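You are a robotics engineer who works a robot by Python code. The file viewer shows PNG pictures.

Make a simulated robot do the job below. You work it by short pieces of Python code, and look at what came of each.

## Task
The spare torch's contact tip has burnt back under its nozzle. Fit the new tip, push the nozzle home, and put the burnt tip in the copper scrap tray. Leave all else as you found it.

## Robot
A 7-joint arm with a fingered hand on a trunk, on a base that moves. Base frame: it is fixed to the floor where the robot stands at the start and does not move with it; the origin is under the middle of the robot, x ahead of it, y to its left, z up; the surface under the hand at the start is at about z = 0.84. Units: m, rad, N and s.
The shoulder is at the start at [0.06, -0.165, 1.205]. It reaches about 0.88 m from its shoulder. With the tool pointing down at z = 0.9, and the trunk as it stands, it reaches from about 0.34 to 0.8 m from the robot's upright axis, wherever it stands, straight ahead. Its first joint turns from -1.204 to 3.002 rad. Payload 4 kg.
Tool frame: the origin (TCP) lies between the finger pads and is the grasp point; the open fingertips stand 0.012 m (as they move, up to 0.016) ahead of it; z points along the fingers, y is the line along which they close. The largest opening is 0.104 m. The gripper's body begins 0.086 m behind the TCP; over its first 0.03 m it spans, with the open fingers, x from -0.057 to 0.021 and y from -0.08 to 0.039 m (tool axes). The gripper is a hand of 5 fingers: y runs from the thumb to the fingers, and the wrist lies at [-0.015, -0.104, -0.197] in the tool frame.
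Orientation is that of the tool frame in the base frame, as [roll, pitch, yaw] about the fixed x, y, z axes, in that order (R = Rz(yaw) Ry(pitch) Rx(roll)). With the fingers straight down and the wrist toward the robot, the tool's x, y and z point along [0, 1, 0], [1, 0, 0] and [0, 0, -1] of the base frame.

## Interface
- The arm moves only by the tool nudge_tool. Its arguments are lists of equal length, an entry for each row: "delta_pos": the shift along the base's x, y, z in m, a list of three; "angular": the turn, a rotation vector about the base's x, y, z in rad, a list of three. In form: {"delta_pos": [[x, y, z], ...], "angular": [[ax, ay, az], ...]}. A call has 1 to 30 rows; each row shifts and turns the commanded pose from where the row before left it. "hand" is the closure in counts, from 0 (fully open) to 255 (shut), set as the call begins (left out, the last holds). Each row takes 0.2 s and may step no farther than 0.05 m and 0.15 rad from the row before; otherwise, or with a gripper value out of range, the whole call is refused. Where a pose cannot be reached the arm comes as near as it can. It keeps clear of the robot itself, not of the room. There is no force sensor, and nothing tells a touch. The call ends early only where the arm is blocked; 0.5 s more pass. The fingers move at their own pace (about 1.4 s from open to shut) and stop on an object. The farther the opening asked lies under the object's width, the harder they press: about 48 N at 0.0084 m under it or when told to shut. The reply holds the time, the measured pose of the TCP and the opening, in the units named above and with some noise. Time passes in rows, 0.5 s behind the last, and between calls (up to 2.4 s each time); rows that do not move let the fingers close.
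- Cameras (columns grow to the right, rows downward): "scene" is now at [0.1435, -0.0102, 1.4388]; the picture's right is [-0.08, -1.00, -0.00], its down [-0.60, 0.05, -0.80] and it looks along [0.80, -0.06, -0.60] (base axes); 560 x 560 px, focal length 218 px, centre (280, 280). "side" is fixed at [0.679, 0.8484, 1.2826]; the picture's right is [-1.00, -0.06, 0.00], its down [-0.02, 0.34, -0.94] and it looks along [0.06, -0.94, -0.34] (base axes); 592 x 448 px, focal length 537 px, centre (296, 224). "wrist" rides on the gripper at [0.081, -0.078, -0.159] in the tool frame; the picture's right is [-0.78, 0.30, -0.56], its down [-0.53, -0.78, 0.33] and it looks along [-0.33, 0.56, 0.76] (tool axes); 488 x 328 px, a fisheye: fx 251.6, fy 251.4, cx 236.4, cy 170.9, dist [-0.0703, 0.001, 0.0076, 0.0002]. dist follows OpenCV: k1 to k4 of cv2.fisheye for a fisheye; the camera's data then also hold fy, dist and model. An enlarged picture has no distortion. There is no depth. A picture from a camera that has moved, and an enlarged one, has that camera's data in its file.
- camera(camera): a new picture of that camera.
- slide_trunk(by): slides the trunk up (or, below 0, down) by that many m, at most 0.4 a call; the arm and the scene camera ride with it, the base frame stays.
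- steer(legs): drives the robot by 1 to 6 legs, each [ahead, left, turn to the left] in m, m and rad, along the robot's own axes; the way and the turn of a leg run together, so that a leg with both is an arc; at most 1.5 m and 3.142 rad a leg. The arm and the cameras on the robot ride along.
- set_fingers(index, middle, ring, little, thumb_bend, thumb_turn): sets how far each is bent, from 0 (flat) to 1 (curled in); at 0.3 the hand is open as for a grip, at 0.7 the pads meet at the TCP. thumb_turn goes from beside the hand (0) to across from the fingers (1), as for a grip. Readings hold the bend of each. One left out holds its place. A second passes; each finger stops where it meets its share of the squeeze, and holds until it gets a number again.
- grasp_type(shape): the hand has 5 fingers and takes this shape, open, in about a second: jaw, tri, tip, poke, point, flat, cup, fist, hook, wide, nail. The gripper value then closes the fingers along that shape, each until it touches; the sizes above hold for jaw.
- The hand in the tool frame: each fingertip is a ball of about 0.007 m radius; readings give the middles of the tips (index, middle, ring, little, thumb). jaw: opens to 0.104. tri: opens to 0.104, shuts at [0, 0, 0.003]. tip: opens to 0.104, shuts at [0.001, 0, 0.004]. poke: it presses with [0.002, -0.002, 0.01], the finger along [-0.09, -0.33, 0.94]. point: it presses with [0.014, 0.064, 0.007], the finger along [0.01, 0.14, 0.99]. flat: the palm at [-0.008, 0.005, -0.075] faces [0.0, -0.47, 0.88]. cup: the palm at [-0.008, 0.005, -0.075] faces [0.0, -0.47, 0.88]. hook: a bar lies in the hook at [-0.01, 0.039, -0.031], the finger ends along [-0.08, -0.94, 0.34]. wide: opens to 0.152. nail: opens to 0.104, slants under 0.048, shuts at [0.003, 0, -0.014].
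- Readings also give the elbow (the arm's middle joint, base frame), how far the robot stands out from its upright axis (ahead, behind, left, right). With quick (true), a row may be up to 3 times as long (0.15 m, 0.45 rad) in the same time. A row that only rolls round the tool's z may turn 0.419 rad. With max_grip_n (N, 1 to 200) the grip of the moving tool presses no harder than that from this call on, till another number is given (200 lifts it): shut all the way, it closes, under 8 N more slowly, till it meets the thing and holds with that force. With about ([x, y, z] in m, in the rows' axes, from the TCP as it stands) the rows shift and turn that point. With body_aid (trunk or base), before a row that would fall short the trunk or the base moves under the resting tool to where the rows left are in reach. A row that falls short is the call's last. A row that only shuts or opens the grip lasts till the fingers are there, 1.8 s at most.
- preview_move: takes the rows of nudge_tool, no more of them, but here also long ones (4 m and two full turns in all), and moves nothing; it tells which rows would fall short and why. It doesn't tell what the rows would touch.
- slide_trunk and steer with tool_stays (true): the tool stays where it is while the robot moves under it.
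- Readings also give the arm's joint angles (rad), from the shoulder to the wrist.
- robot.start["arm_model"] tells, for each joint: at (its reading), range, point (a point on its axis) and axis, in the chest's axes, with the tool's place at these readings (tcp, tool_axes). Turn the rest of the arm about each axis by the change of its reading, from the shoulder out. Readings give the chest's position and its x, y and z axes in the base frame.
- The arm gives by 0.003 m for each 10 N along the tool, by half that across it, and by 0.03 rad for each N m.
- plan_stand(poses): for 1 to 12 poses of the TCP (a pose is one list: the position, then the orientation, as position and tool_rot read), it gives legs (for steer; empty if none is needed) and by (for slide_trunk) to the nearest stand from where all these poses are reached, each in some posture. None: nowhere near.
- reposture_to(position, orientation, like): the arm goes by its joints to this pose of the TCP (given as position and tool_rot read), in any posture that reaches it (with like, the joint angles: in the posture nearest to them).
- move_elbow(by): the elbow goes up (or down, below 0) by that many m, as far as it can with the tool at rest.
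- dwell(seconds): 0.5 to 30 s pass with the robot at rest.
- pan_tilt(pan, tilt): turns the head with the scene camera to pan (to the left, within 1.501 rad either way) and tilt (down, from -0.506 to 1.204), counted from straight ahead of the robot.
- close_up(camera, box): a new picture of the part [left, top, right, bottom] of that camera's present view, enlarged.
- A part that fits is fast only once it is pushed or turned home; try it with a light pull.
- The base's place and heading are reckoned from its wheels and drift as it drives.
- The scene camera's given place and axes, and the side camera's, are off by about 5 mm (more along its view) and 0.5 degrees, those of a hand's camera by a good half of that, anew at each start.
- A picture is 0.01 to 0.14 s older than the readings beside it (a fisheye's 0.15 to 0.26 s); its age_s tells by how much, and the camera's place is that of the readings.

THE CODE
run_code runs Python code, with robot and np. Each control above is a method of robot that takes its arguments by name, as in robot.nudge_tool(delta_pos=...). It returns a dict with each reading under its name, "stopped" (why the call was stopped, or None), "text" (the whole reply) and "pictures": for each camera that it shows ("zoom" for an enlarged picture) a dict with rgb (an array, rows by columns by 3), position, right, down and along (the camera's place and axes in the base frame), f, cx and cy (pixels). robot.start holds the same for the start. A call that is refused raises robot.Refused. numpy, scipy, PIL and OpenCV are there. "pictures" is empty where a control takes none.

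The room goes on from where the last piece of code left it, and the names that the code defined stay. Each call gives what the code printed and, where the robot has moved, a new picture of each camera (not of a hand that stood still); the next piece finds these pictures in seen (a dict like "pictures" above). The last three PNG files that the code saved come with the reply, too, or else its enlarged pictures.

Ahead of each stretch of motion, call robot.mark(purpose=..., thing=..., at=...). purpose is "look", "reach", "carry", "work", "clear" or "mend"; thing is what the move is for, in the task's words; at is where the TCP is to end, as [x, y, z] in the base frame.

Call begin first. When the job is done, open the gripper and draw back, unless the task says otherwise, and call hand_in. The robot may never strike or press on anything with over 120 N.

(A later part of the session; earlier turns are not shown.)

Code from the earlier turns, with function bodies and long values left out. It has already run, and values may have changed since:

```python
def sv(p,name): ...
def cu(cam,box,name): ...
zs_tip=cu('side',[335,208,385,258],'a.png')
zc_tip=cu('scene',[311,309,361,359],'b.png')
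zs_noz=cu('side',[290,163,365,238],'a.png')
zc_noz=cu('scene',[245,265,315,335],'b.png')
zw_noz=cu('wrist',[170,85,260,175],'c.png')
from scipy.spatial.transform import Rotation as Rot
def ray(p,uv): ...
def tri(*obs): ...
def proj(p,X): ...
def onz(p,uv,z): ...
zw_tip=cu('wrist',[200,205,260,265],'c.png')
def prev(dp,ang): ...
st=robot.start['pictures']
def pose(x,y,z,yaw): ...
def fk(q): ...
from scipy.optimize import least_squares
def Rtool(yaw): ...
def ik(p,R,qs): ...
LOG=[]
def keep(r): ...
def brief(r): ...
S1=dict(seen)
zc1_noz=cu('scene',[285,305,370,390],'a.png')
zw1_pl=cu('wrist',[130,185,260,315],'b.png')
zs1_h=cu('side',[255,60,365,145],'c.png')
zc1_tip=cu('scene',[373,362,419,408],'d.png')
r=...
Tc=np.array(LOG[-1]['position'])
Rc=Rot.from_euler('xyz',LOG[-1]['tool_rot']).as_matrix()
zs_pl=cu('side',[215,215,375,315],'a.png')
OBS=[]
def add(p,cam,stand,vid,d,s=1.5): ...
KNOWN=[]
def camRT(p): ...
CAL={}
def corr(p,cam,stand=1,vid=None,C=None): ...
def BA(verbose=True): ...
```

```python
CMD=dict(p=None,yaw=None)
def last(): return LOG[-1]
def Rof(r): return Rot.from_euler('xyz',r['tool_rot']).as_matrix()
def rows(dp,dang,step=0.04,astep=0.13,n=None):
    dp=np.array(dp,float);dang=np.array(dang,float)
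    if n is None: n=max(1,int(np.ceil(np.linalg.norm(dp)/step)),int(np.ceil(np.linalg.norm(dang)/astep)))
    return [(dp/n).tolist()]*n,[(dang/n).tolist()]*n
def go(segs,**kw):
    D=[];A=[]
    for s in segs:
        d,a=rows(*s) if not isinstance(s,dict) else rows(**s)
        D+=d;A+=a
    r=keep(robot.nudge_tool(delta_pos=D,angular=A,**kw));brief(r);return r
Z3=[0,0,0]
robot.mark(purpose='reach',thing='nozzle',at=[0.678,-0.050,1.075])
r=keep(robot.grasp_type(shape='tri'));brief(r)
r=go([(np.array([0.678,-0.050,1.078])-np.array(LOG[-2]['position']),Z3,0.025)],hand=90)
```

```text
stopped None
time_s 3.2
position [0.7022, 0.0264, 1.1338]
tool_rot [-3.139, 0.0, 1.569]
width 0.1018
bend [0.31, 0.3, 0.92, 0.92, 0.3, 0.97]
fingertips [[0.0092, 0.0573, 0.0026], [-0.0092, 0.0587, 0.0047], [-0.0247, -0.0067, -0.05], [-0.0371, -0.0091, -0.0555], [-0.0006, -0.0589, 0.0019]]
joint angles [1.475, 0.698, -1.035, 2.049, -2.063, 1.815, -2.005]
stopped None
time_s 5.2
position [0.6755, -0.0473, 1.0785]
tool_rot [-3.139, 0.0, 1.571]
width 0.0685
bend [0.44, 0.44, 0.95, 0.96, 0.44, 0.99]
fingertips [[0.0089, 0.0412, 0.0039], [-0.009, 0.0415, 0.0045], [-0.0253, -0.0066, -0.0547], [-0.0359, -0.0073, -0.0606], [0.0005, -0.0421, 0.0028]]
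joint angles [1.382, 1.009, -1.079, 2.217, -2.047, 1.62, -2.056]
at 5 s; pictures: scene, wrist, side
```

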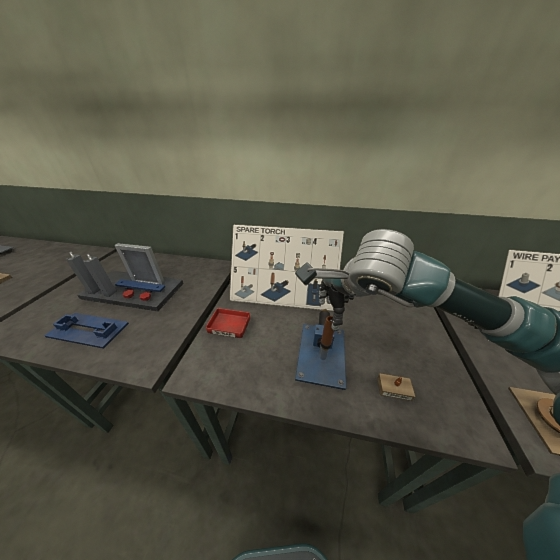

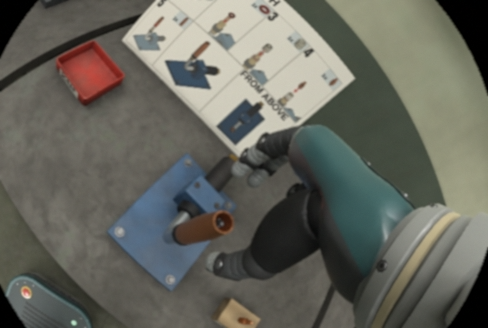

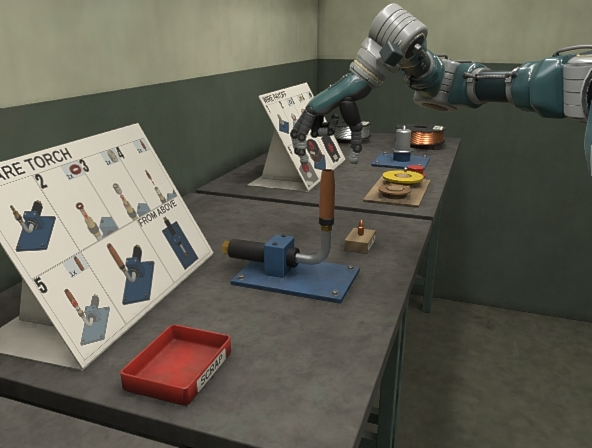

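```python
print(last()['text'])
S2=dict(seen);R2=last()
zw2_a=cu('wrist',[100,145,250,295],'a.png')
zw2_b=cu('wrist',[190,140,290,290],'b.png')
zs2_h=cu('side',[285,110,375,180],'c.png')
zw2_tip=cu('wrist',[212,285,268,328],'d.png')
```

```text
time_s: 5.2
position: [0.6755, -0.0473, 1.0785]
tool_rot: [-3.139, 0.0, 1.571]
width: 0.0685
shape: tri
bend: [0.44, 0.44, 0.95, 0.96, 0.44, 0.99]
fingertips: [[0.0089, 0.0412, 0.0039], [-0.009, 0.0415, 0.0045], [-0.0253, -0.0066, -0.0547], [-0.0359, -0.0073, -0.0606], [0.0005, -0.0421, 0.0028]]
joint angles: [1.382, 1.009, -1.079, 2.217, -2.047, 1.62, -2.056]
elbow: [0.439, -0.3379, 1.173]
joints allow a turn about the tool's z of: [5.411, -0.698]
trunk travel left (down, up): [-0.7, 0.21]
robot x, y, heading: [0.1895, 0.1111, -0.0]
stands out: [0.56, 0.24, 0.24, 0.519]
chest position: [0.1873, 0.1065, 1.2016]
chest axes: [[1.0, -0.001, -0.0022], [0.001, 1.0, 0.0028], [0.0022, -0.0028, 1.0]]
head pan, tilt: [-0.075, 0.641]
a.png {'position': array([0.5958, 0.0311, 1.2387]), 'right': array([ 0.2972, -0.7771,  0.5547]), 'down': array([-0.7772, -0.5344, -0.3322]), 'along': array([ 0.5546, -0.3323, -0.7629]), 'f': 636.1, 'cx': 449.5, 'cy': 76.7, 'age_s': 0.237, 'rgb': (488, 488, 3)}
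b.png {'position': array([0.5958, 0.0311, 1.2387]), 'right': array([ 0.2972, -0.7771,  0.5547]), 'down': array([-0.7772, -0.5344, -0.3322]), 'along': array([ 0.5546, -0.3323, -0.7629]), 'f': 739.5, 'cx': 231.6, 'cy': 93.0, 'age_s': 0.237, 'rgb': (488, 488, 3)}
c.png {'position': array([0.679 , 0.8484, 1.2826]), 'right': array([-0.998 , -0.0626,  0.    ]), 'down': array([-0.0214,  0.3411, -0.9398]), 'along': array([ 0.0588, -0.938 , -0.3418]), 'f': 3434.9, 'cx': 78.4, 'cy': 729.6, 'age_s': 0.093, 'rgb': (448, 592, 3)}
d.png {'position': array([0.5958, 0.0311, 1.2387]), 'right': array([ 0.2972, -0.7771,  0.5547]), 'down': array([-0.7772, -0.5344, -0.3322]), 'along': array([ 0.5546, -0.3323, -0.7629]), 'f': 1816.7, 'cx': 211.7, 'cy': -893.4, 'age_s': 0.237, 'rgb': (488, 488, 3)}
at 5 s; pictures: b.png, c.png, d.png
```

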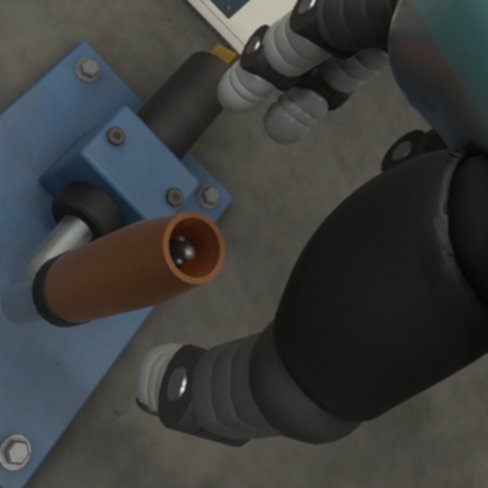

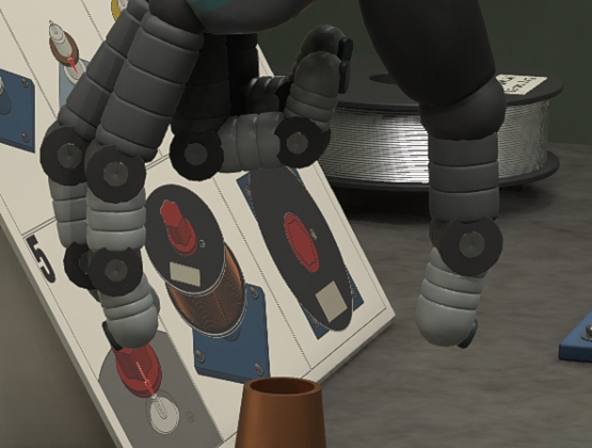

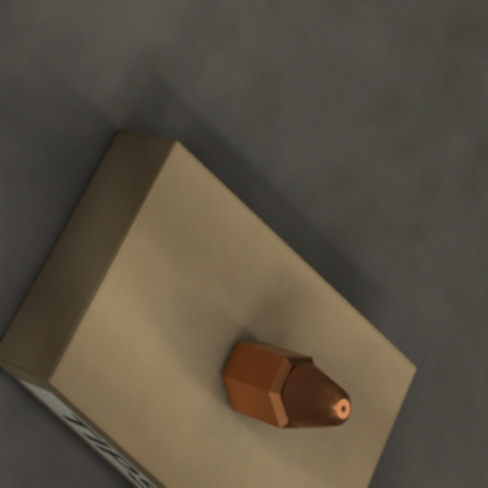

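View /workdir/runs/start0/a.png

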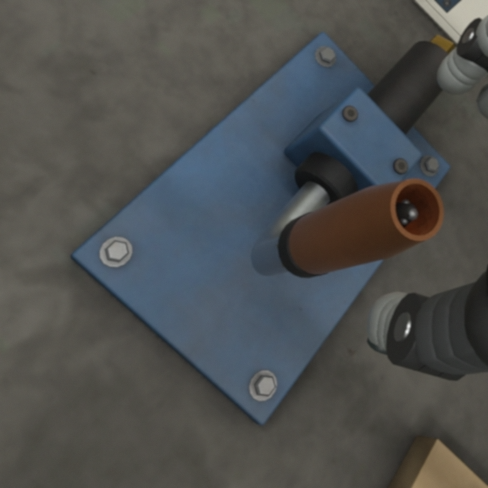

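```python
print(prev([[0,0,0]],[[0,0,0]]))
def tips(r): 
    return np.array(r['position'])+np.array(r['fingertips'])@Rof(r).T
add(zw2_a,'wrist',1,'w2',dict(B1=(117,251),B2=(265,385),B3=(327,55),B4=(431,164),C1=(351,113),C2=(401,165),NT=(417.5,210),K4=(437,438)),1.2)
add(zw2_b,'wrist',1,'w2',dict(NT=(194,248)),1.2)
add(zw2_tip,'wrist',1,'w2',dict(TT=(343,408),K4=(178,142),K3=(417,369),K1=(50,381)),2.5)
P=BA()
q=corr(zs2_h,'side')
print(tips(R2),[proj(q,x) for x in tips(R2)])
q=corr(zw2_b,'wrist',1,'w2')
print([proj(q,x) for x in tips(R2)])
Rm=Rof(robot.start).T@camRT(zw_noz)[0]; tm=Rof(robot.start).T@(np.array(zw_noz['position'])-robot.start['position'])
def tool_from_cam(p):
    R,t=camRT(p);Rt=R@Rm.T;return t-Rt@tm,Rot.from_matrix(Rt).as_euler('xyz')
print(tm,tool_from_cam(zw1_pl),tool_from_cam(zw2_a),tool_from_cam(R2['pictures']['wrist']) if 'wrist' in R2['pictures'] else None)
```

```text
every row is in reach
fingertips at the last pose, as now bent (base frame): [[0.717, -0.04, 1.074], [0.717, -0.058, 1.074], [0.669, -0.074, 1.134], [0.668, -0.085, 1.139], [0.634, -0.049, 1.075]]
side [-0.0004  0.0002 -0.0015  0.0004  0.0005 -0.006 ]
scene [ 0.0014 -0.0023 -0.0022  0.0052  0.0087  0.0015]
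wrist [ 0.0001 -0.0001 -0.0009 -0.0004  0.0006 -0.0004]
drift [-0.0035 -0.0019  0.0001]
B1 [0.6596 0.0076 0.8546] [0.0013 0.0024 0.0021]
B2 [ 0.6291 -0.0978  0.8546] [0.0014 0.0026 0.0022]
B3 [ 0.8317 -0.0419  0.8542] [0.0017 0.0026 0.0023]
B4 [ 0.8021 -0.1479  0.8531] [0.0022 0.003  0.0031]
C1 [ 0.7706 -0.0588  0.9135] [0.0014 0.0025 0.0019]
C2 [ 0.7585 -0.1008  0.9137] [0.0014 0.0026 0.0019]
K1 [ 0.5906 -0.1963  0.8647] [0.0015 0.0029 0.0023]
K2 [ 0.5687 -0.2722  0.8652] [0.0017 0.0033 0.0025]
K3 [ 0.6161 -0.2862  0.8648] [0.0016 0.0034 0.0025]
K4 [ 0.6381 -0.2103  0.8642] [0.0015 0.003  0.0023]
NT [ 0.6774 -0.0552  1.0541] [0.001  0.0022 0.0012]
TT [ 0.6033 -0.2408  0.8993] [0.0015 0.0031 0.0022]
rms 0.3145347561646099 []
[[ 0.7167 -0.0384  1.0745]
 [ 0.717  -0.0563  1.0739]
 [ 0.669  -0.0726  1.1332]
 [ 0.6684 -0.0832  1.1391]
 [ 0.6334 -0.0468  1.0758]] [array([134.6417, 323.4895]), array([136.7554, 310.3593]), array([322.2112,  81.4191]), array([325.3286,  52.935 ]), array([451.1113, 317.7563])]
[array([228.0843,  88.6246]), array([273.622 , 120.4443]), array([440.0837, 256.1102]), array([495.9939, 277.7623]), array([151.8642, 384.0084])]
[ 0.0794 -0.0781 -0.1596] (array([0.7009, 0.028 , 1.133 ]), array([-3.1351, -0.002 ,  1.5688])) (array([ 0.6734, -0.0481,  1.0787]), array([-3.1383, -0.0014,  1.571 ])) None
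at 5 s; pictures: scene, wrist, side
```

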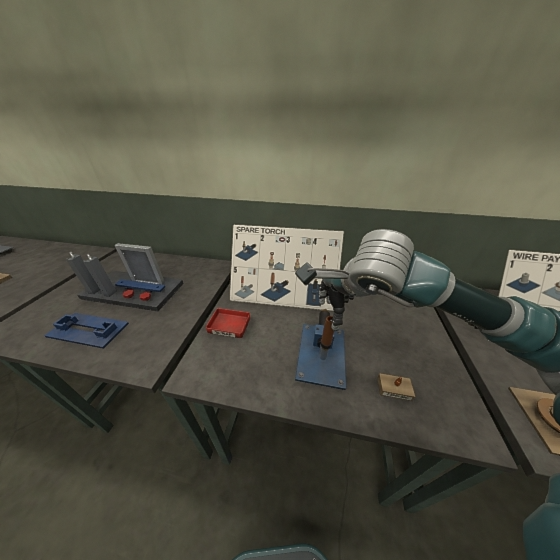

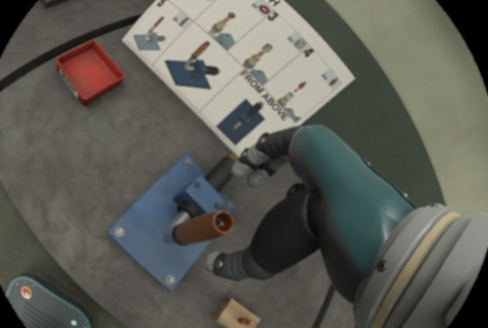

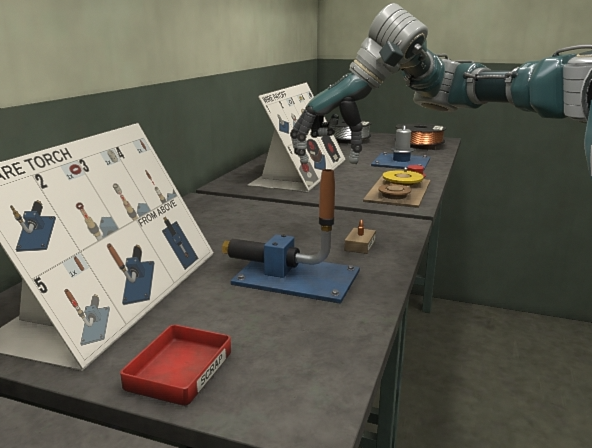

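```python
zw2_f=cu('wrist',[222,148,282,208],'a.png')
zw2_t=cu('wrist',[190,235,250,295],'b.png')
zw2_n=cu('wrist',[192,192,252,252],'c.png')
```

```text
a.png {'position': array([0.5958, 0.0311, 1.2387]), 'right': array([ 0.2972, -0.7771,  0.5547]), 'down': array([-0.7772, -0.5344, -0.3322]), 'along': array([ 0.5546, -0.3323, -0.7629]), 'f': 1820.4, 'cx': 128.1, 'cy': 191.0, 'age_s': 0.237, 'rgb': (488, 488, 3)}
b.png {'position': array([0.5958, 0.0311, 1.2387]), 'right': array([ 0.2972, -0.7771,  0.5547]), 'down': array([-0.7772, -0.5344, -0.3322]), 'along': array([ 0.5546, -0.3323, -0.7629]), 'f': 1644.2, 'cx': 366.1, 'cy': -431.0, 'age_s': 0.237, 'rgb': (488, 488, 3)}
c.png {'position': array([0.5958, 0.0311, 1.2387]), 'right': array([ 0.2972, -0.7771,  0.5547]), 'down': array([-0.7772, -0.5344, -0.3322]), 'along': array([ 0.5546, -0.3323, -0.7629]), 'f': 1820.4, 'cx': 355.0, 'cy': -143.6, 'age_s': 0.237, 'rgb': (488, 488, 3)}
at 5 s; pictures: a.png, b.png, c.png
```

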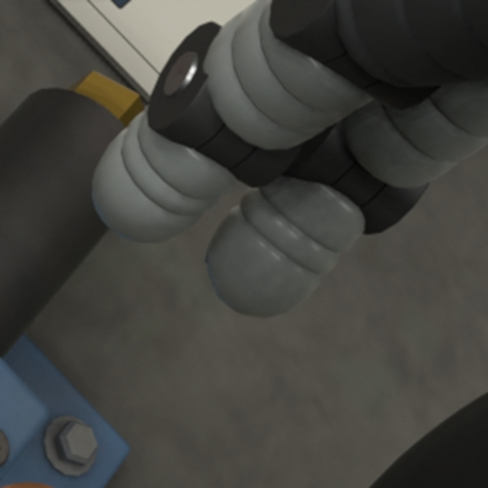

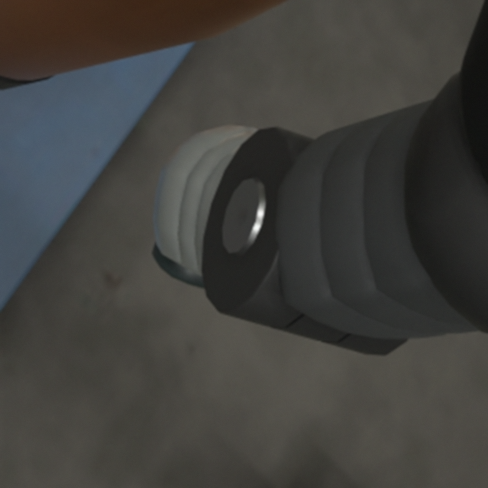

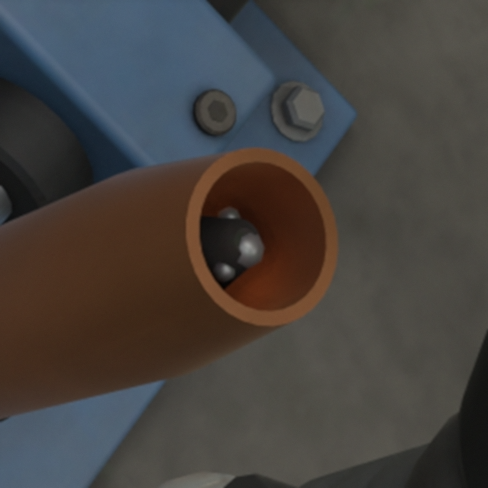

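```python
# general fit: tool poses per view, wrist camera in tool frame, side camera, scene camera
VIEWS={'w0':dict(r=robot.start,stand=0),'w1':dict(r=LOG[0],stand=1),'w2':dict(r=R2,stand=1)}
TOOLPTS=[] # (pic,cam,vid,point in tool frame,uv,sigma)
def addf(p,cam,vid,d,s):
    for i,uv in d.items(): TOOLPTS.append((p,cam,vid,np.array(VIEWS[vid]['r']['fingertips'][i]),np.array(uv,float),s))
addf(zs1_h,'side','w1',{0:(106,393),4:(512,393)},2.5)
addf(zs2_h,'side','w2',{0:(132,321),4:(445,318)},2.5)
addf(zw2_f,'wrist','w2',{0:(150,185),1:(263,262)},3)
addf(zw2_t,'wrist','w2',{4:(228,205)},7)
add(zw2_n,'wrist',1,'w2',dict(NT=(262.5,237),C2=(215,111),B4=(305,107)),2)
add(zs2_h,'side',0,'s',dict(NT=(282.5,386)),1.5)
G={}
def mk(p,R,t):
    q=dict(p);q.update(position=t,right=R[:,0],down=R[:,1],along=R[:,2]);return q
def drift(C,R,t):
    d=C['drift'];D=Rot.from_rotvec([0,0,d[2]]).as_matrix();c0=np.array([.19,.11,0])
    return D@R,D@(t-c0)+c0+np.array([d[0],d[1],0])
def toolpose(vid,C=None):
    C=C or G
    r=VIEWS[vid]['r'];v=C['views'].get(vid,np.zeros(6))
    R=Rot.from_rotvec(v[3:]).as_matrix()@Rof(r);t=np.array(r['position'])+v[:3]
    if VIEWS[vid]['stand']==0:R,t=drift(C,R,t)
    return R,t
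def wcam_tool(p,C=None):
    C=C or G;m=C['wrist']
    return mk(p,Rm@Rot.from_rotvec(m[3:]).as_matrix(),tm+m[:3])
def cam(p,typ,stand=1,vid=None,C=None):
    C=C or G
    if typ=='wrist':
        m=C['wrist'];Rt,tt=toolpose(vid,C)
        return mk(p,Rt@Rm@Rot.from_rotvec(m[3:]).as_matrix(),tt+Rt@(tm+m[:3]))
    R,t=camRT(p);m=C[typ]
    t=t+R@m[:3];R=R@Rot.from_rotvec(m[3:]).as_matrix()
    if vid in C['views'] and typ=='scene':
        v=C['views'][vid];t=t+v[:3];R=Rot.from_rotvec(v[3:]).as_matrix()@R
    if stand==0 or typ=='side':R,t=drift(C,R,t)
    return mk(p,R,t)
def BA2(verbose=True):
    names=sorted({o[4] for o in OBS});vids=sorted({o[3] for o in OBS if o[1]!='side'}|{o[2] for o in TOOLPTS})
    X0=[tri(*[(o[0],o[5]) for o in OBS if o[4]==n])[0] for n in names];nv=len(vids)
    def unpack(x):
        C=dict(side=x[0:6],scene=x[6:12],wrist=x[12:18],drift=x[18:21],views={v:x[21+6*i:27+6*i] for i,v in enumerate(vids)})
        return C,dict(zip(names,x[21+6*nv:].reshape(-1,3)))
    sg=np.r_[[.004,.004,.008],[.007]*3,[.004,.004,.008],[.007]*3,[.003,.003,.003],[.005]*3,[.004,.004,.004],np.tile([.0008]*3+[.002]*3,nv)]
    def f(x):
        C,P=unpack(x);cache={};res=[];tp={}
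        for p,c,stn,vid,n,uv,s in OBS:
            if id(p) not in cache: cache[id(p)]=cam(p,c,stn,vid,C)
            res.append((proj(cache[id(p)],P[n])-uv)/s)
        for p,c,vid,X,uv,s in TOOLPTS:
            if id(p) not in cache: cache[id(p)]=cam(p,c,1,vid if c=='wrist' else None,C)
            if vid not in tp: tp[vid]=toolpose(vid,C)
            R,t=tp[vid];res.append((proj(cache[id(p)],t+R@X)-uv)/s)
        return np.r_[np.concatenate(res),x[:len(sg)]/sg]
    s=least_squares(f,np.r_[np.zeros(len(sg)),np.ravel(X0)],x_scale=0.003)
    C,P=unpack(s.x);sd=np.sqrt(np.diag(np.linalg.inv(s.jac.T@s.jac)))
    G.clear();G.update(C)
    if verbose:
        for k in('side','scene','wrist','drift'):print(k,C[k])
        for v in vids: print(v,C['views'][v])
        for i,n in enumerate(names):print(n,P[n],sd[21+6*nv+3*i:24+6*nv+3*i])
        lab=[(o[3],o[4]) for o in OBS]+[(o[1],o[2]) for o in TOOLPTS]
        rr=s.fun[:2*len(lab)].reshape(-1,2)
        print('rms',np.sqrt((rr**2).mean()),[(l,x.round(1)) for l,x in zip(lab,rr) if np.abs(x).max()>1.5])
    return P
P=BA2()
R,t=toolpose('w2');print('NT in tool',R.T@(P['NT']-t),'base offset',P['NT']-t)
```

```text
side [ 0.0014 -0.0001 -0.0025 -0.0009  0.0022 -0.008 ]
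scene [-0.0011 -0.0018 -0.0019  0.0038  0.0067  0.0029]
wrist [ 0.0033 -0.0032 -0.0009 -0.0004 -0.0034  0.0007]
drift [-0.0012 -0.0019  0.0005]
c0 [-0.0001  0.0001  0.0001  0.0001 -0.0001 -0.0003]
c1 [ 0.0001 -0.0001  0.     -0.0003 -0.0002 -0.0003]
w0 [ 0.0001 -0.0002  0.0001 -0.     -0.0009  0.0004]
w1 [-0.0009  0.     -0.0002 -0.0006  0.0018 -0.0005]
w2 [ 0.0009  0.0001 -0.0001  0.0008 -0.0014 -0.    ]
B1 [0.6582 0.012  0.856 ] [0.0011 0.0011 0.0016]
B2 [ 0.6278 -0.0929  0.856 ] [0.0011 0.0013 0.0017]
B3 [ 0.8297 -0.0372  0.8553] [0.0013 0.0012 0.0017]
B4 [ 0.8004 -0.1429  0.8541] [0.0018 0.0017 0.0027]
C1 [ 0.769  -0.0543  0.9143] [0.0011 0.0011 0.0015]
C2 [ 0.7567 -0.0961  0.9145] [0.0011 0.0011 0.0015]
K1 [ 0.5895 -0.1909  0.866 ] [0.0012 0.0016 0.0018]
K2 [ 0.5676 -0.2663  0.8666] [0.0013 0.002  0.002 ]
K3 [ 0.6149 -0.2802  0.8661] [0.0013 0.002  0.002 ]
K4 [ 0.6368 -0.2048  0.8654] [0.0012 0.0016 0.0018]
NT [ 0.6763 -0.051   1.0545] [0.0007 0.0008 0.0008]
TT [ 0.6022 -0.2353  0.9004] [0.0012 0.0017 0.0017]
rms 0.36162377334290663 []
NT in tool [-0.0038 -0.0001  0.024 ] base offset [-0.0001 -0.0038 -0.024 ]
at 5 s; pictures: none, as the robot has not moved
```

```python
robot.mark(purpose='reach',thing='nozzle',at=[0.676,-0.051,1.0125])
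r=go([([0,-0.0038,-0.022],Z3),([0,0,-0.044],Z3,0.023)])
Rpre=r
r=go([(Z3,Z3)],hand=255,max_grip_n=40)
R3=r
```

```text
stopped None
time_s 6.3
position [0.6741, -0.0517, 1.0096]
tool_rot [-3.139, 0.0, 1.571]
width 0.0685
bend [0.44, 0.44, 0.95, 0.96, 0.44, 0.99]
fingertips [[0.0089, 0.0412, 0.0039], [-0.009, 0.0415, 0.0045], [-0.0248, -0.0065, -0.0555], [-0.0359, -0.0073, -0.0606], [0.0005, -0.0421, 0.0028]]
joint angles [1.234, 1.052, -1.154, 2.248, -2.21, 1.491, -2.021]
stopped None
time_s 8.9
position [0.6749, -0.0507, 1.0097]
tool_rot [-3.139, -0.002, 1.571]
width 0.0188
bend [0.63, 0.63, 0.97, 0.98, 0.63, 1.0]
fingertips [[0.0051, 0.017, 0.0039], [-0.0102, 0.0173, 0.0029], [-0.0256, -0.0075, -0.0579], [-0.0364, -0.0079, -0.0637], [-0.0014, -0.0164, 0.0029]]
joint angles [1.234, 1.052, -1.154, 2.248, -2.21, 1.489, -2.021]
at 9 s; pictures: scene, wrist, side
```

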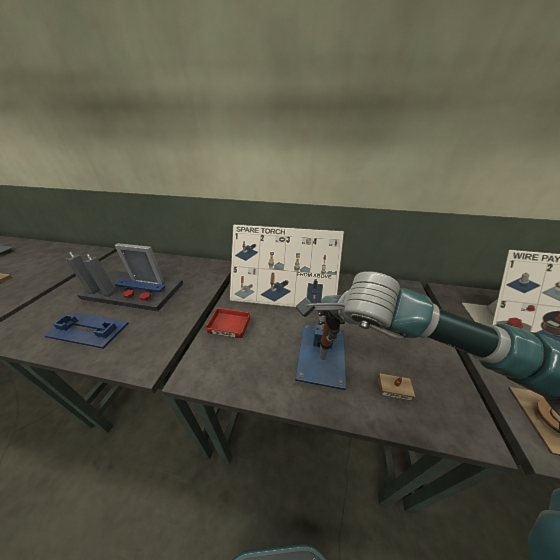

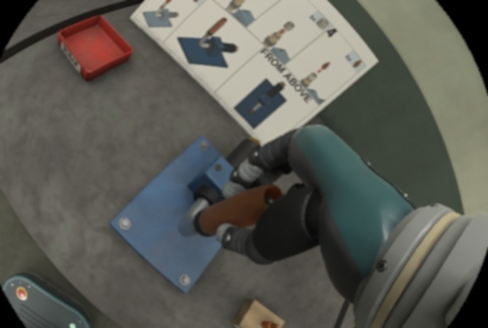

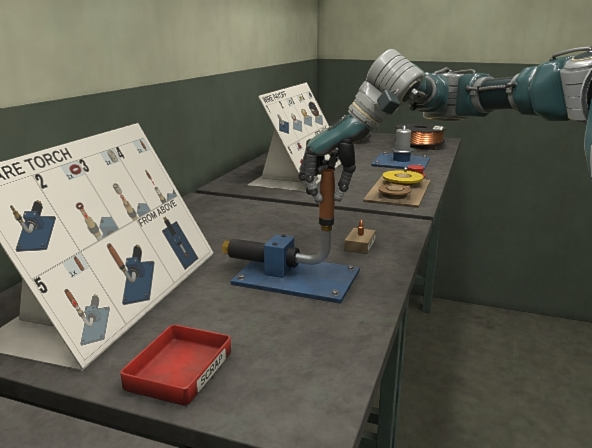

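```python
print(R3['text'])
zs3=cu('side',[285,150,375,240],'a.png')
zw3=cu('wrist',[180,150,290,260],'b.png')
zw3b=cu('wrist',[105,130,285,310],'c.png')
print(tool_from_cam(zw3))
```

```text
time_s: 8.9
position: [0.6749, -0.0507, 1.0097]
tool_rot: [-3.139, -0.002, 1.571]
width: 0.0188
shape: tri
bend: [0.63, 0.63, 0.97, 0.98, 0.63, 1.0]
fingertips: [[0.0051, 0.017, 0.0039], [-0.0102, 0.0173, 0.0029], [-0.0256, -0.0075, -0.0579], [-0.0364, -0.0079, -0.0637], [-0.0014, -0.0164, 0.0029]]
joint angles: [1.234, 1.052, -1.154, 2.248, -2.21, 1.489, -2.021]
elbow: [0.4214, -0.3417, 1.1434]
joints allow a turn about the tool's z of: [5.411, -0.698]
trunk travel left (down, up): [-0.696, 0.214]
robot x, y, heading: [0.1895, 0.1111, 0.001]
stands out: [0.544, 0.24, 0.24, 0.525]
chest position: [0.1877, 0.1067, 1.2016]
chest axes: [[1.0, -0.0008, -0.0025], [0.0009, 1.0, 0.0027], [0.0025, -0.0027, 1.0]]
head pan, tilt: [-0.075, 0.641]
a.png {'position': array([0.679 , 0.8484, 1.2826]), 'right': array([-0.998 , -0.0626,  0.    ]), 'down': array([-0.0214,  0.3411, -0.9398]), 'along': array([ 0.0588, -0.938 , -0.3418]), 'f': 2671.6, 'cx': 126.8, 'cy': 368.4, 'age_s': 0.083, 'rgb': (448, 592, 3)}
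b.png {'position': array([0.5962, 0.0296, 1.1697]), 'right': array([ 0.2979, -0.7777,  0.5535]), 'down': array([-0.777 , -0.5345, -0.3327]), 'along': array([ 0.5545, -0.3309, -0.7635]), 'f': 1036.3, 'cx': 250.1, 'cy': 90.1, 'age_s': 0.226, 'rgb': (488, 488, 3)}
c.png {'position': array([0.5962, 0.0296, 1.1697]), 'right': array([ 0.2979, -0.7777,  0.5535]), 'down': array([-0.777 , -0.5345, -0.3327]), 'along': array([ 0.5545, -0.3309, -0.7635]), 'f': 526.8, 'cx': 368.3, 'cy': 97.9, 'age_s': 0.226, 'rgb': (488, 488, 3)}
(array([ 0.6738, -0.0493,  1.0096]), array([-3.1379, -0.0028,  1.5717]))
at 9 s; pictures: a.png, b.png, c.png
```

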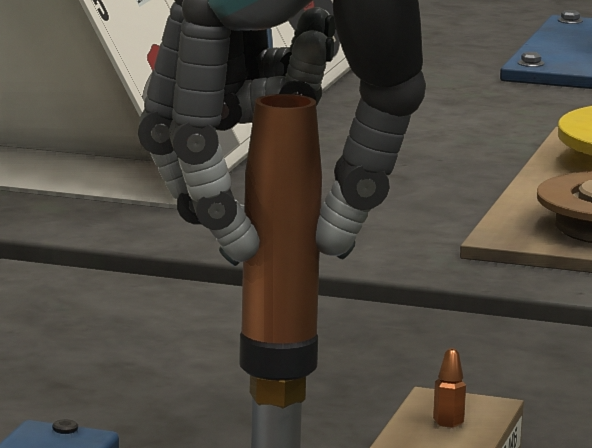

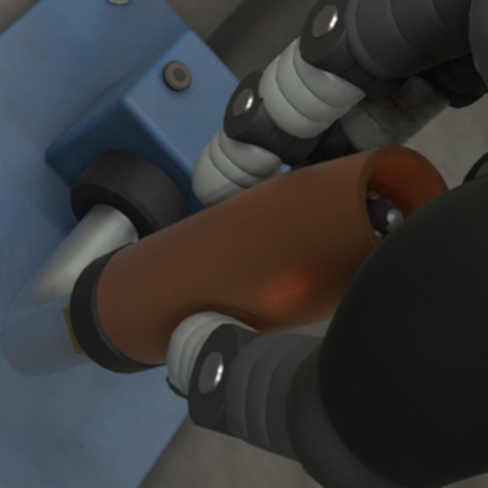

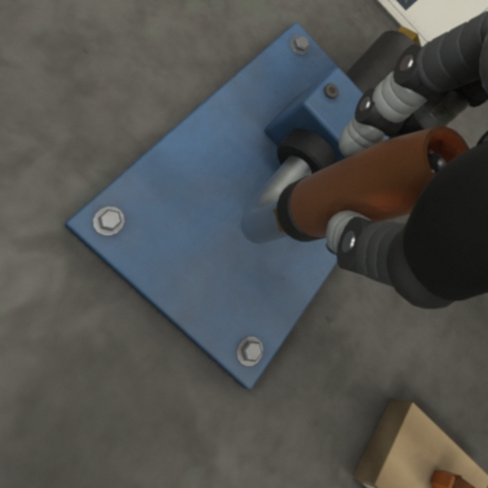

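```python
VIEWS['w3']=dict(r=R3,stand=1)
add(zw3b,'wrist',1,'w3',dict(B1=(110,220),B2=(253,351),B3=(301,44),C1=(332,90),K4=(412,403)),1.0)
addf(zs3,'side','w3',{4:(337,236)},2.5)
robot.mark(purpose='work',thing='nozzle',at=[0.675,-0.051,1.105])
r=go([([0,0,0.012],Z3,0.004),([0,0,0.018],Z3,0.006)])
zs=cu('side',[285,140,375,240],'a.png')
```

```text
stopped None
time_s 10.6
position [0.6752, -0.0536, 1.0407]
tool_rot [-3.139, 0.0, 1.569]
width 0.0138
bend [0.62, 0.63, 1.0, 1.0, 0.63, 1.0]
fingertips [[0.0083, 0.016, 0.0037], [-0.0114, 0.0158, 0.0031], [-0.0252, -0.005, -0.0647], [-0.0371, -0.0052, -0.07], [-0.0001, -0.0153, 0.0017]]
joint angles [1.297, 1.045, -1.114, 2.238, -2.131, 1.543, -2.047]
a.png {'position': array([0.679 , 0.8484, 1.2826]), 'right': array([-0.998 , -0.0626,  0.    ]), 'down': array([-0.0214,  0.3411, -0.9398]), 'along': array([ 0.0588, -0.938 , -0.3418]), 'f': 2404.4, 'cx': 143.7, 'cy': 376.3, 'age_s': 0.092, 'rgb': (448, 592, 3)}
at 11 s; pictures: scene, wrist, side, a.png
```

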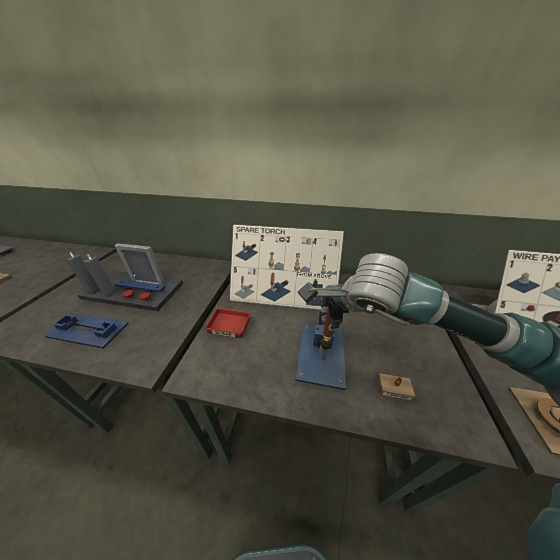

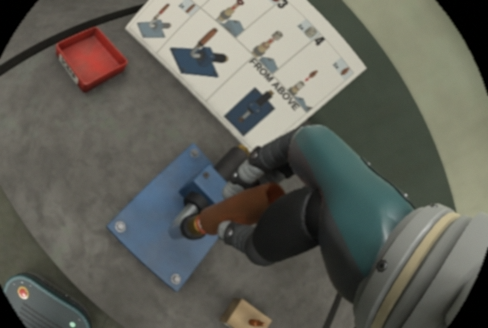

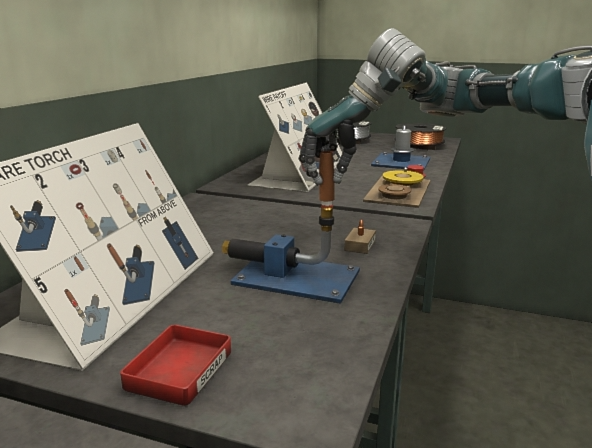

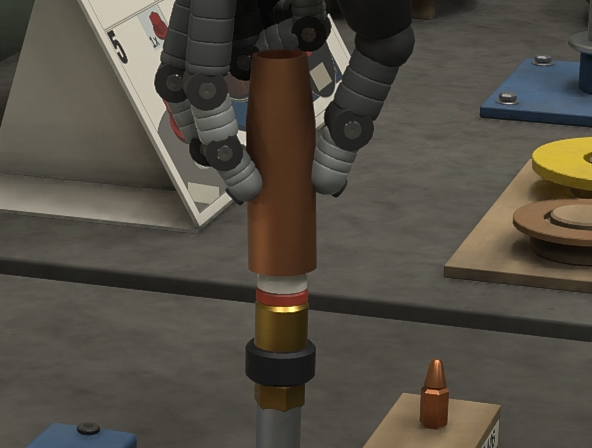

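```python
r=go([([0,0.001,0.030],Z3,0.0105),([0,0,0.035],Z3,0.018)],max_grip_n=22)
R4=r
zs4=cu('side',[285,115,375,235],'a.png')
zs4b=cu('side',[295,165,361,235],'b.png')
zw4=cu('wrist',[160,160,260,260],'c.png')
```

```text
stopped None
time_s 12.2
position [0.6765, -0.0535, 1.109]
tool_rot [-3.139, 0.0, 1.571]
width 0.0154
bend [0.65, 0.62, 1.0, 1.0, 0.62, 1.0]
fingertips [[0.01, 0.013, 0.0037], [-0.0077, 0.017, 0.0041], [-0.0252, -0.0037, -0.0648], [-0.0371, -0.0052, -0.07], [-0.0032, -0.0172, 0.0018]]
joint angles [1.436, 0.993, -1.037, 2.183, -1.981, 1.674, -2.086]
a.png {'position': array([0.679 , 0.8484, 1.2826]), 'right': array([-0.998 , -0.0626,  0.    ]), 'down': array([-0.0214,  0.3411, -0.9398]), 'along': array([ 0.0588, -0.938 , -0.3418]), 'f': 2003.7, 'cx': 169.1, 'cy': 406.9, 'age_s': 0.101, 'rgb': (448, 592, 3)}
b.png {'position': array([0.679 , 0.8484, 1.2826]), 'right': array([-0.998 , -0.0626,  0.    ]), 'down': array([-0.0214,  0.3411, -0.9398]), 'along': array([ 0.0588, -0.938 , -0.3418]), 'f': 3434.9, 'cx': 91.2, 'cy': 377.6, 'age_s': 0.101, 'rgb': (448, 592, 3)}
c.png {'position': array([0.596 , 0.0284, 1.2692]), 'right': array([ 0.2967, -0.7778,  0.5541]), 'down': array([-0.7783, -0.5332, -0.3317]), 'along': array([ 0.5534, -0.3328, -0.7635]), 'f': 1121.9, 'cx': 375.2, 'cy': 50.7, 'age_s': 0.244, 'rgb': (488, 488, 3)}
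at 12 s; pictures: scene, wrist, side, a.png, b.png, c.png
```

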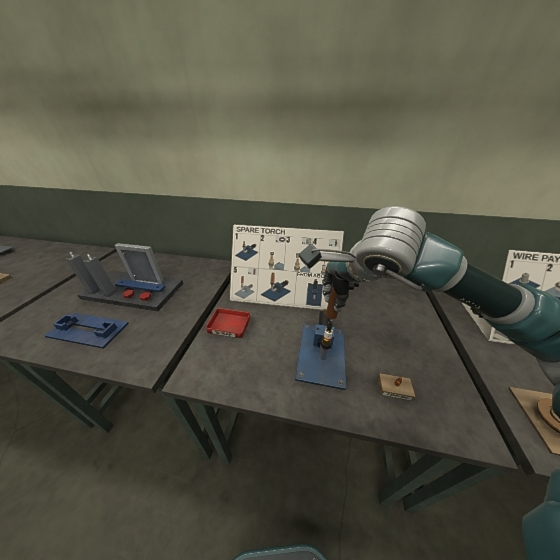

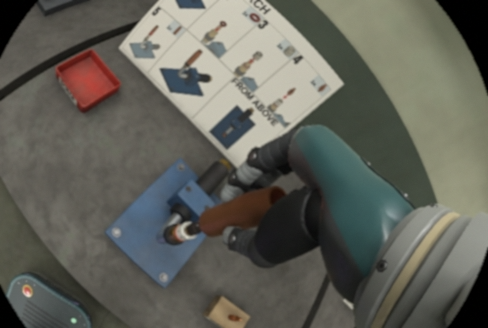

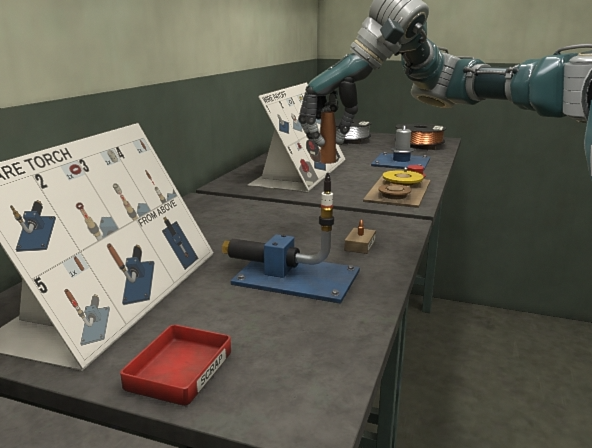

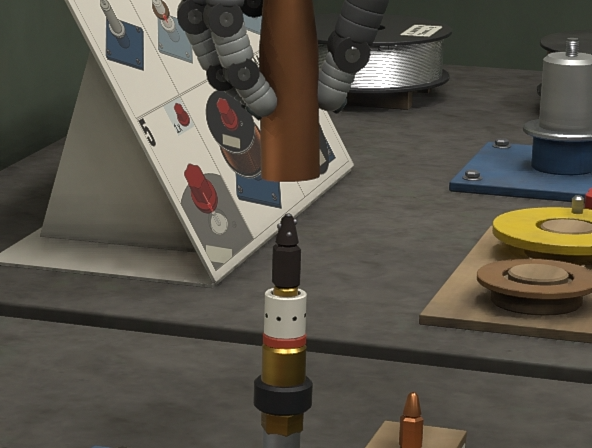

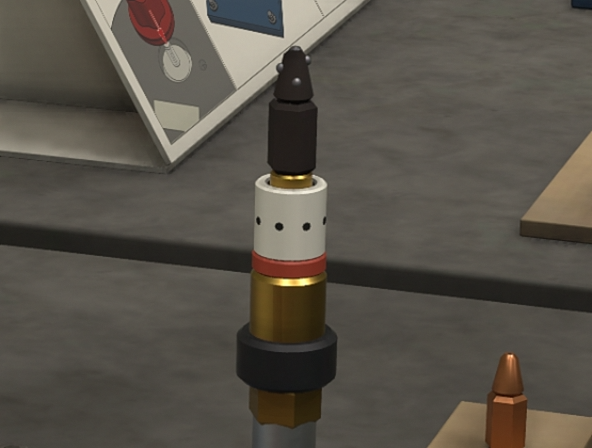

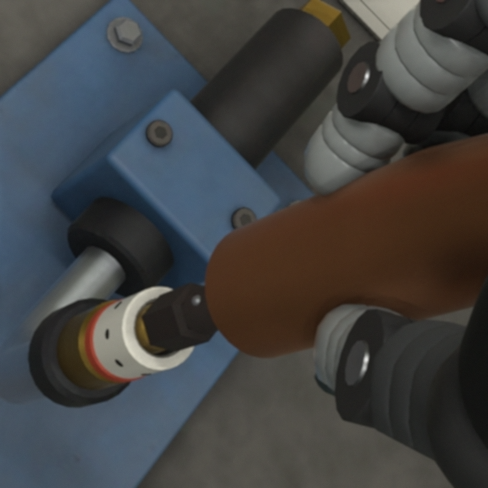

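```python
print(R4['text'])
print(prev([[0,0,0]],[[0,0,0]]))
VIEWS['w4']=dict(r=R4,stand=1)
zs4n=cu('side',[298,98,364,170],'a.png')
zc4n=cu('scene',[305,280,360,352],'b.png')
zw4n=cu('wrist',[185,165,295,255],'c.png')
```

```text
time_s: 12.2
position: [0.6765, -0.0535, 1.109]
tool_rot: [-3.139, 0.0, 1.571]
width: 0.0154
shape: tri
bend: [0.65, 0.62, 1.0, 1.0, 0.62, 1.0]
fingertips: [[0.01, 0.013, 0.0037], [-0.0077, 0.017, 0.0041], [-0.0252, -0.0037, -0.0648], [-0.0371, -0.0052, -0.07], [-0.0032, -0.0172, 0.0018]]
joint angles: [1.436, 0.993, -1.037, 2.183, -1.981, 1.674, -2.086]
elbow: [0.4462, -0.3299, 1.1837]
joints allow a turn about the tool's z of: [5.411, -0.698]
trunk travel left (down, up): [-0.696, 0.214]
robot x, y, heading: [0.1895, 0.1112, -0.0]
stands out: [0.546, 0.24, 0.24, 0.518]
chest position: [0.1875, 0.1064, 1.2016]
chest axes: [[1.0, -0.0011, -0.0024], [0.0011, 1.0, 0.0029], [0.0024, -0.0029, 1.0]]
head pan, tilt: [-0.075, 0.641]
every row is in reach
fingertips at the last pose, as now bent (base frame): [[0.689, -0.042, 1.103], [0.693, -0.06, 1.103], [0.672, -0.077, 1.172], [0.671, -0.089, 1.177], [0.659, -0.056, 1.105]]
a.png {'position': array([0.679 , 0.8484, 1.2826]), 'right': array([-0.998 , -0.0626,  0.    ]), 'down': array([-0.0214,  0.3411, -0.9398]), 'along': array([ 0.0588, -0.938 , -0.3418]), 'f': 3339.5, 'cx': 78.2, 'cy': 784.0, 'age_s': 0.101, 'rgb': (448, 592, 3)}
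b.png {'position': array([0.3291, 0.0977, 1.4344]), 'right': array([-0.0766, -0.9971, -0.0027]), 'down': array([-0.5984,  0.0482, -0.7997]), 'along': array([ 0.7975, -0.0596, -0.6004]), 'f': 1697.4, 'cx': -128.3, 'cy': 0.0, 'age_s': 0.11, 'rgb': (560, 560, 3)}
c.png {'position': array([0.596 , 0.0284, 1.2692]), 'right': array([ 0.2967, -0.7778,  0.5541]), 'down': array([-0.7783, -0.5332, -0.3317]), 'along': array([ 0.5534, -0.3328, -0.7635]), 'f': 1042.4, 'cx': 227.4, 'cy': 68.9, 'age_s': 0.244, 'rgb': (488, 488, 3)}
at 12 s; pictures: scene, wrist, side, a.png, b.png, c.png
```

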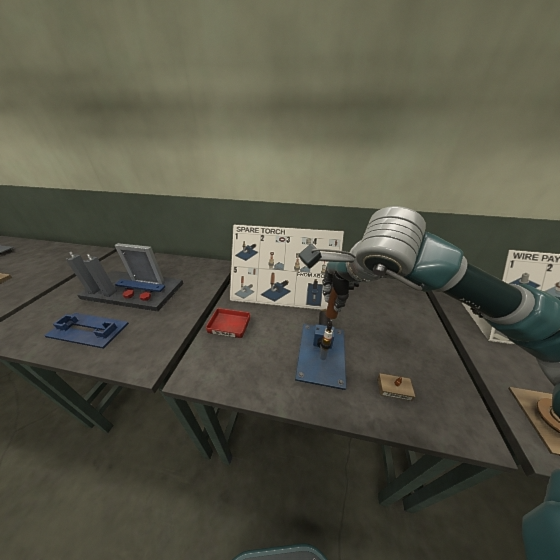

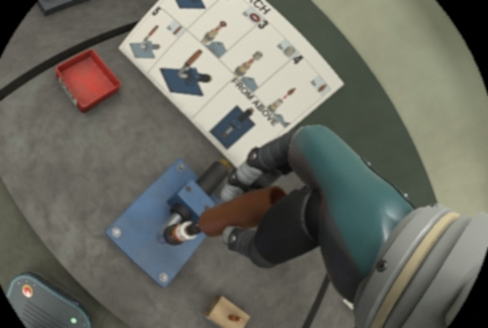

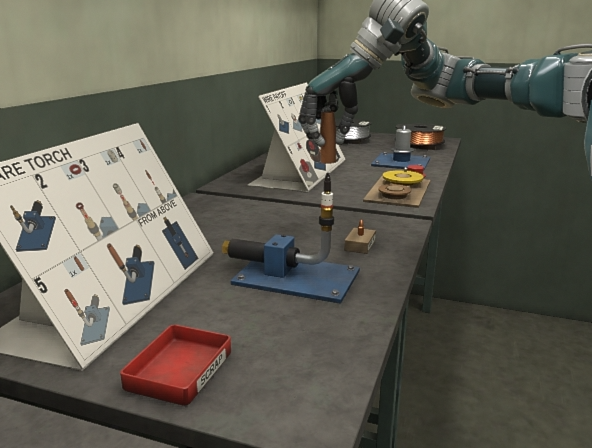

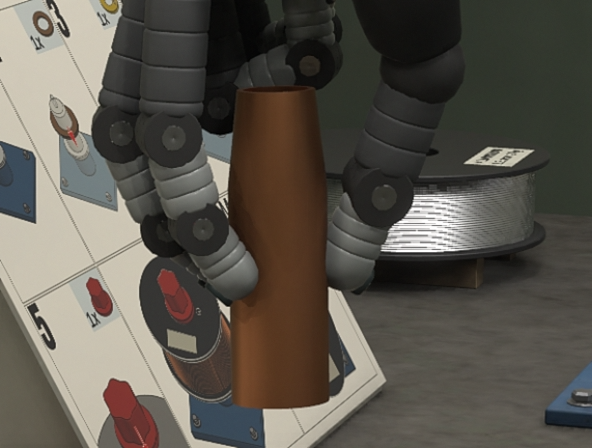

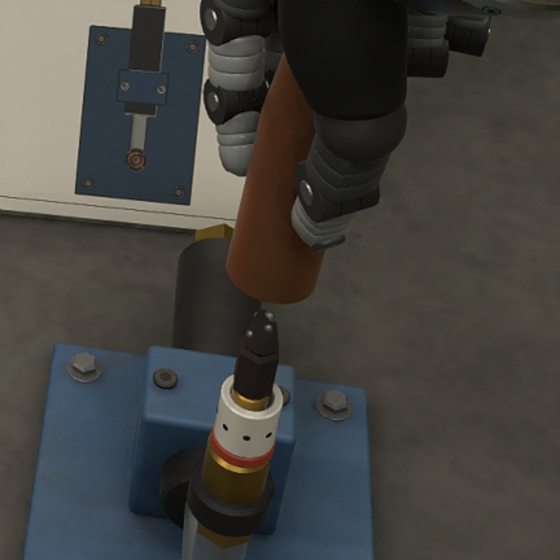

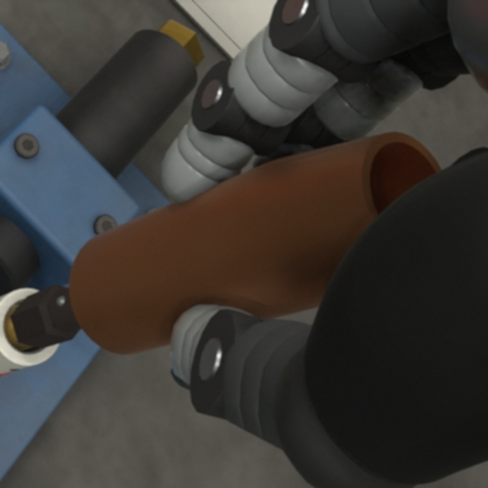

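```python
add(zw4,'wrist',1,'w4',dict(B3=(125,33),C1=(159,132),C2=(245,220)),1.5)
add(zc4n,'scene',1,'c4',dict(B3=(84,364),B4=(336,401),C1=(164,377)),1.5)
addf(zs4n,'side','w4',{4:(352,264),0:(232,275)},3)
addf(zw4n,'wrist','w4',{0:(195,168)},2.5)
add(zs4n,'side',0,'s',dict(hNT=(276,89),hNB=(280.5,400)),2)
add(zw4n,'wrist',1,'w4',dict(hNT=(407,180),hNB=(126,294)),3)
add(zc4n,'scene',1,'c4',dict(hNB=(272,273)),3)
add(zs4b,'side',0,'s',dict(OT=(295,47),DT=(291.5,183)),1.5)
add(zc4n,'scene',1,'c4',dict(OT=(265,313),DT=(251.5,396)),2.5)
add(zw4,'wrist',1,'w4',dict(DT=(160,327)),2.5)
P=BA2()
R,t=toolpose('w4');print(t)
for n in('hNT','hNB'):print(n,R.T@(P[n]-t))
a=P['hNT']-P['hNB'];print(np.linalg.norm(a),a/np.linalg.norm(a))
cs=cam(zs_tip,'side')
print('table z by block', tri((cs,(363,409)),(cam(zc1_tip,'scene',1,'c1'),(84,410)),(cam(zc_tip,'scene',0,'c0'),(135,364))))
print('table z by plate', tri((cam(zs_pl,'side'),(464,365)),(cam(zc1_noz,'scene',1,'c1'),(71,503))))
```

```text
side [ 0.0017 -0.0003 -0.004  -0.0014  0.0014 -0.0091]
scene [ 0.0005 -0.0023 -0.0031  0.0036  0.0053  0.0023]
wrist [ 0.0034 -0.0039 -0.0012  0.0007 -0.0028 -0.0002]
drift [-0.0013 -0.0028  0.0001]
c0 [-0.0001  0.0002  0.      0.0002  0.0003 -0.    ]
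c1 [ 0.0001 -0.     -0.     -0.0004 -0.0001 -0.0005]
c4 [ 0.0001 -0.0002  0.0001  0.0001 -0.0005  0.0001]
w0 [ 0.0002 -0.0004  0.0002 -0.0002 -0.0006  0.0002]
w1 [-0.0007 -0.0004 -0.     -0.0013  0.0019 -0.0005]
w2 [ 0.0013 -0.0008  0.0001  0.0007 -0.0012 -0.0003]
w3 [-0.0003 -0.0005  0.0004 -0.0012 -0.0009 -0.0002]
w4 [-0.0004  0.0021 -0.0008  0.0021  0.0002  0.0004]
B1 [0.6582 0.0108 0.8555] [0.0009 0.0009 0.0014]
B2 [ 0.6281 -0.0944  0.8553] [0.0009 0.0011 0.0014]
B3 [ 0.8301 -0.0383  0.8546] [0.0012 0.001  0.0015]
B4 [ 0.8014 -0.1447  0.853 ] [0.0016 0.0014 0.0024]
C1 [ 0.7695 -0.0554  0.9139] [0.0009 0.0009 0.0012]
C2 [ 0.7573 -0.0976  0.914 ] [0.0009 0.0009 0.0012]
DT [ 0.6768 -0.0529  1.0126] [0.0006 0.0008 0.0008]
K1 [ 0.5896 -0.1927  0.8655] [0.001  0.0014 0.0015]
K2 [ 0.5677 -0.2683  0.866 ] [0.0012 0.0018 0.0017]
K3 [ 0.6151 -0.2822  0.8655] [0.0011 0.0018 0.0017]
K4 [ 0.6371 -0.2065  0.8647] [0.001  0.0014 0.0015]
NT [ 0.6765 -0.0522  1.0543] [0.0005 0.0006 0.0006]
OT [ 0.6768 -0.0519  1.051 ] [0.0006 0.0011 0.0007]
TT [ 0.6024 -0.2371  0.8999] [0.001  0.0015 0.0015]
hNB [ 0.6759 -0.0519  1.0687] [0.0006 0.0009 0.0008]
hNT [ 0.6803 -0.0545  1.1533] [0.0007 0.001  0.0007]
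rms 0.4696151170207566 [(('wrist', 'w4'), array([-0.3,  2.2]))]
[ 0.6761 -0.0514  1.1082]
hNT [-0.003   0.0041 -0.0451]
hNB [-0.0006 -0.0001  0.0395]
0.08475294172243995 [ 0.0522 -0.0306  0.9982]
table z by block (array([ 0.5895, -0.1931,  0.8419]), [0.0005, 0.0006, 0.0003])
table z by plate (array([0.6485, 0.0269, 0.8413]), [0.0001, 0.0001])
at 12 s; pictures: none, as the robot has not moved
```

```python
def smooth(pts,step=0.035,ang=None,ease=True,nmin=0):
    """rows along a spline through pts (first = present), slower at both ends"""
    from scipy.interpolate import PchipInterpolator
    pts=np.array(pts,float);s=np.r_[0,np.cumsum(np.linalg.norm(np.diff(pts,axis=0),axis=1))]
    f=PchipInterpolator(s,pts);L=s[-1]
    n=max(2,nmin,int(np.ceil(L/step*1.3)))
    if ang is not None: n=max(n,int(np.ceil(np.linalg.norm(ang)/0.11)))
    u=np.linspace(0,1,n+1);u=0.5*u+0.5*(3*u**2-2*u**3) if ease else u
    X=f(u*L);D=np.diff(X,axis=0)
    A=np.outer(np.diff(u),ang if ang is not None else np.zeros(3))
    return D.tolist(),A.tolist()
def run(D,A,**kw):
    r=keep(robot.nudge_tool(delta_pos=D,angular=A,**kw));brief(r);return r
p=np.array([0.676,-0.0525,1.107])
robot.mark(purpose='carry',thing='nozzle',at=[0.66,0.11,0.881])
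TILT=np.array([-0.03,-0.052,0])
D,A=smooth([p,[0.672,0.0,1.103],[0.663,0.085,1.03],[0.66,0.11,0.94],[0.66,0.11,0.890]],ang=TILT)
r=run(D,A);R5=r
print(proj(st['side'],[0.66,0.11,0.87]))
u=proj(st['side'],[0.66,0.11,0.885])
zs5=cu('side',[u[0]-45,u[1]-45,u[0]+45,u[1]+45],'a.png')
zw5=cu('wrist',[165,160,295,270],'b.png')
```

```text
stopped None
time_s 15.3
position [0.6583, 0.11, 0.8884]
tool_rot [3.095, 0.03, 1.567]
width 0.0158
bend [0.64, 0.63, 1.0, 1.0, 0.62, 1.0]
fingertips [[0.0101, 0.015, 0.0043], [-0.0077, 0.0163, 0.0038], [-0.0252, -0.0037, -0.0648], [-0.0371, -0.0052, -0.07], [-0.0002, -0.017, 0.003]]
joint angles [1.159, 0.55, -1.541, 2.128, -2.663, 1.614, -1.609]
[338.0229 311.8674]
a.png {'position': array([0.679 , 0.8484, 1.2826]), 'right': array([-0.998 , -0.0626,  0.    ]), 'down': array([-0.0214,  0.3411, -0.9398]), 'along': array([ 0.0588, -0.938 , -0.3418]), 'f': 2671.6, 'cx': 85.4, 'cy': -170.7, 'age_s': 0.087, 'rgb': (448, 592, 3)}
b.png {'position': array([0.5708, 0.1954, 1.0424]), 'right': array([ 0.2688, -0.7606,  0.5908]), 'down': array([-0.7622, -0.543 , -0.3523]), 'along': array([ 0.5889, -0.3556, -0.7257]), 'f': 856.4, 'cx': 269.2, 'cy': 75.8, 'age_s': 0.23, 'rgb': (488, 488, 3)}
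at 15 s; pictures: scene, wrist, side, a.png, b.png
```

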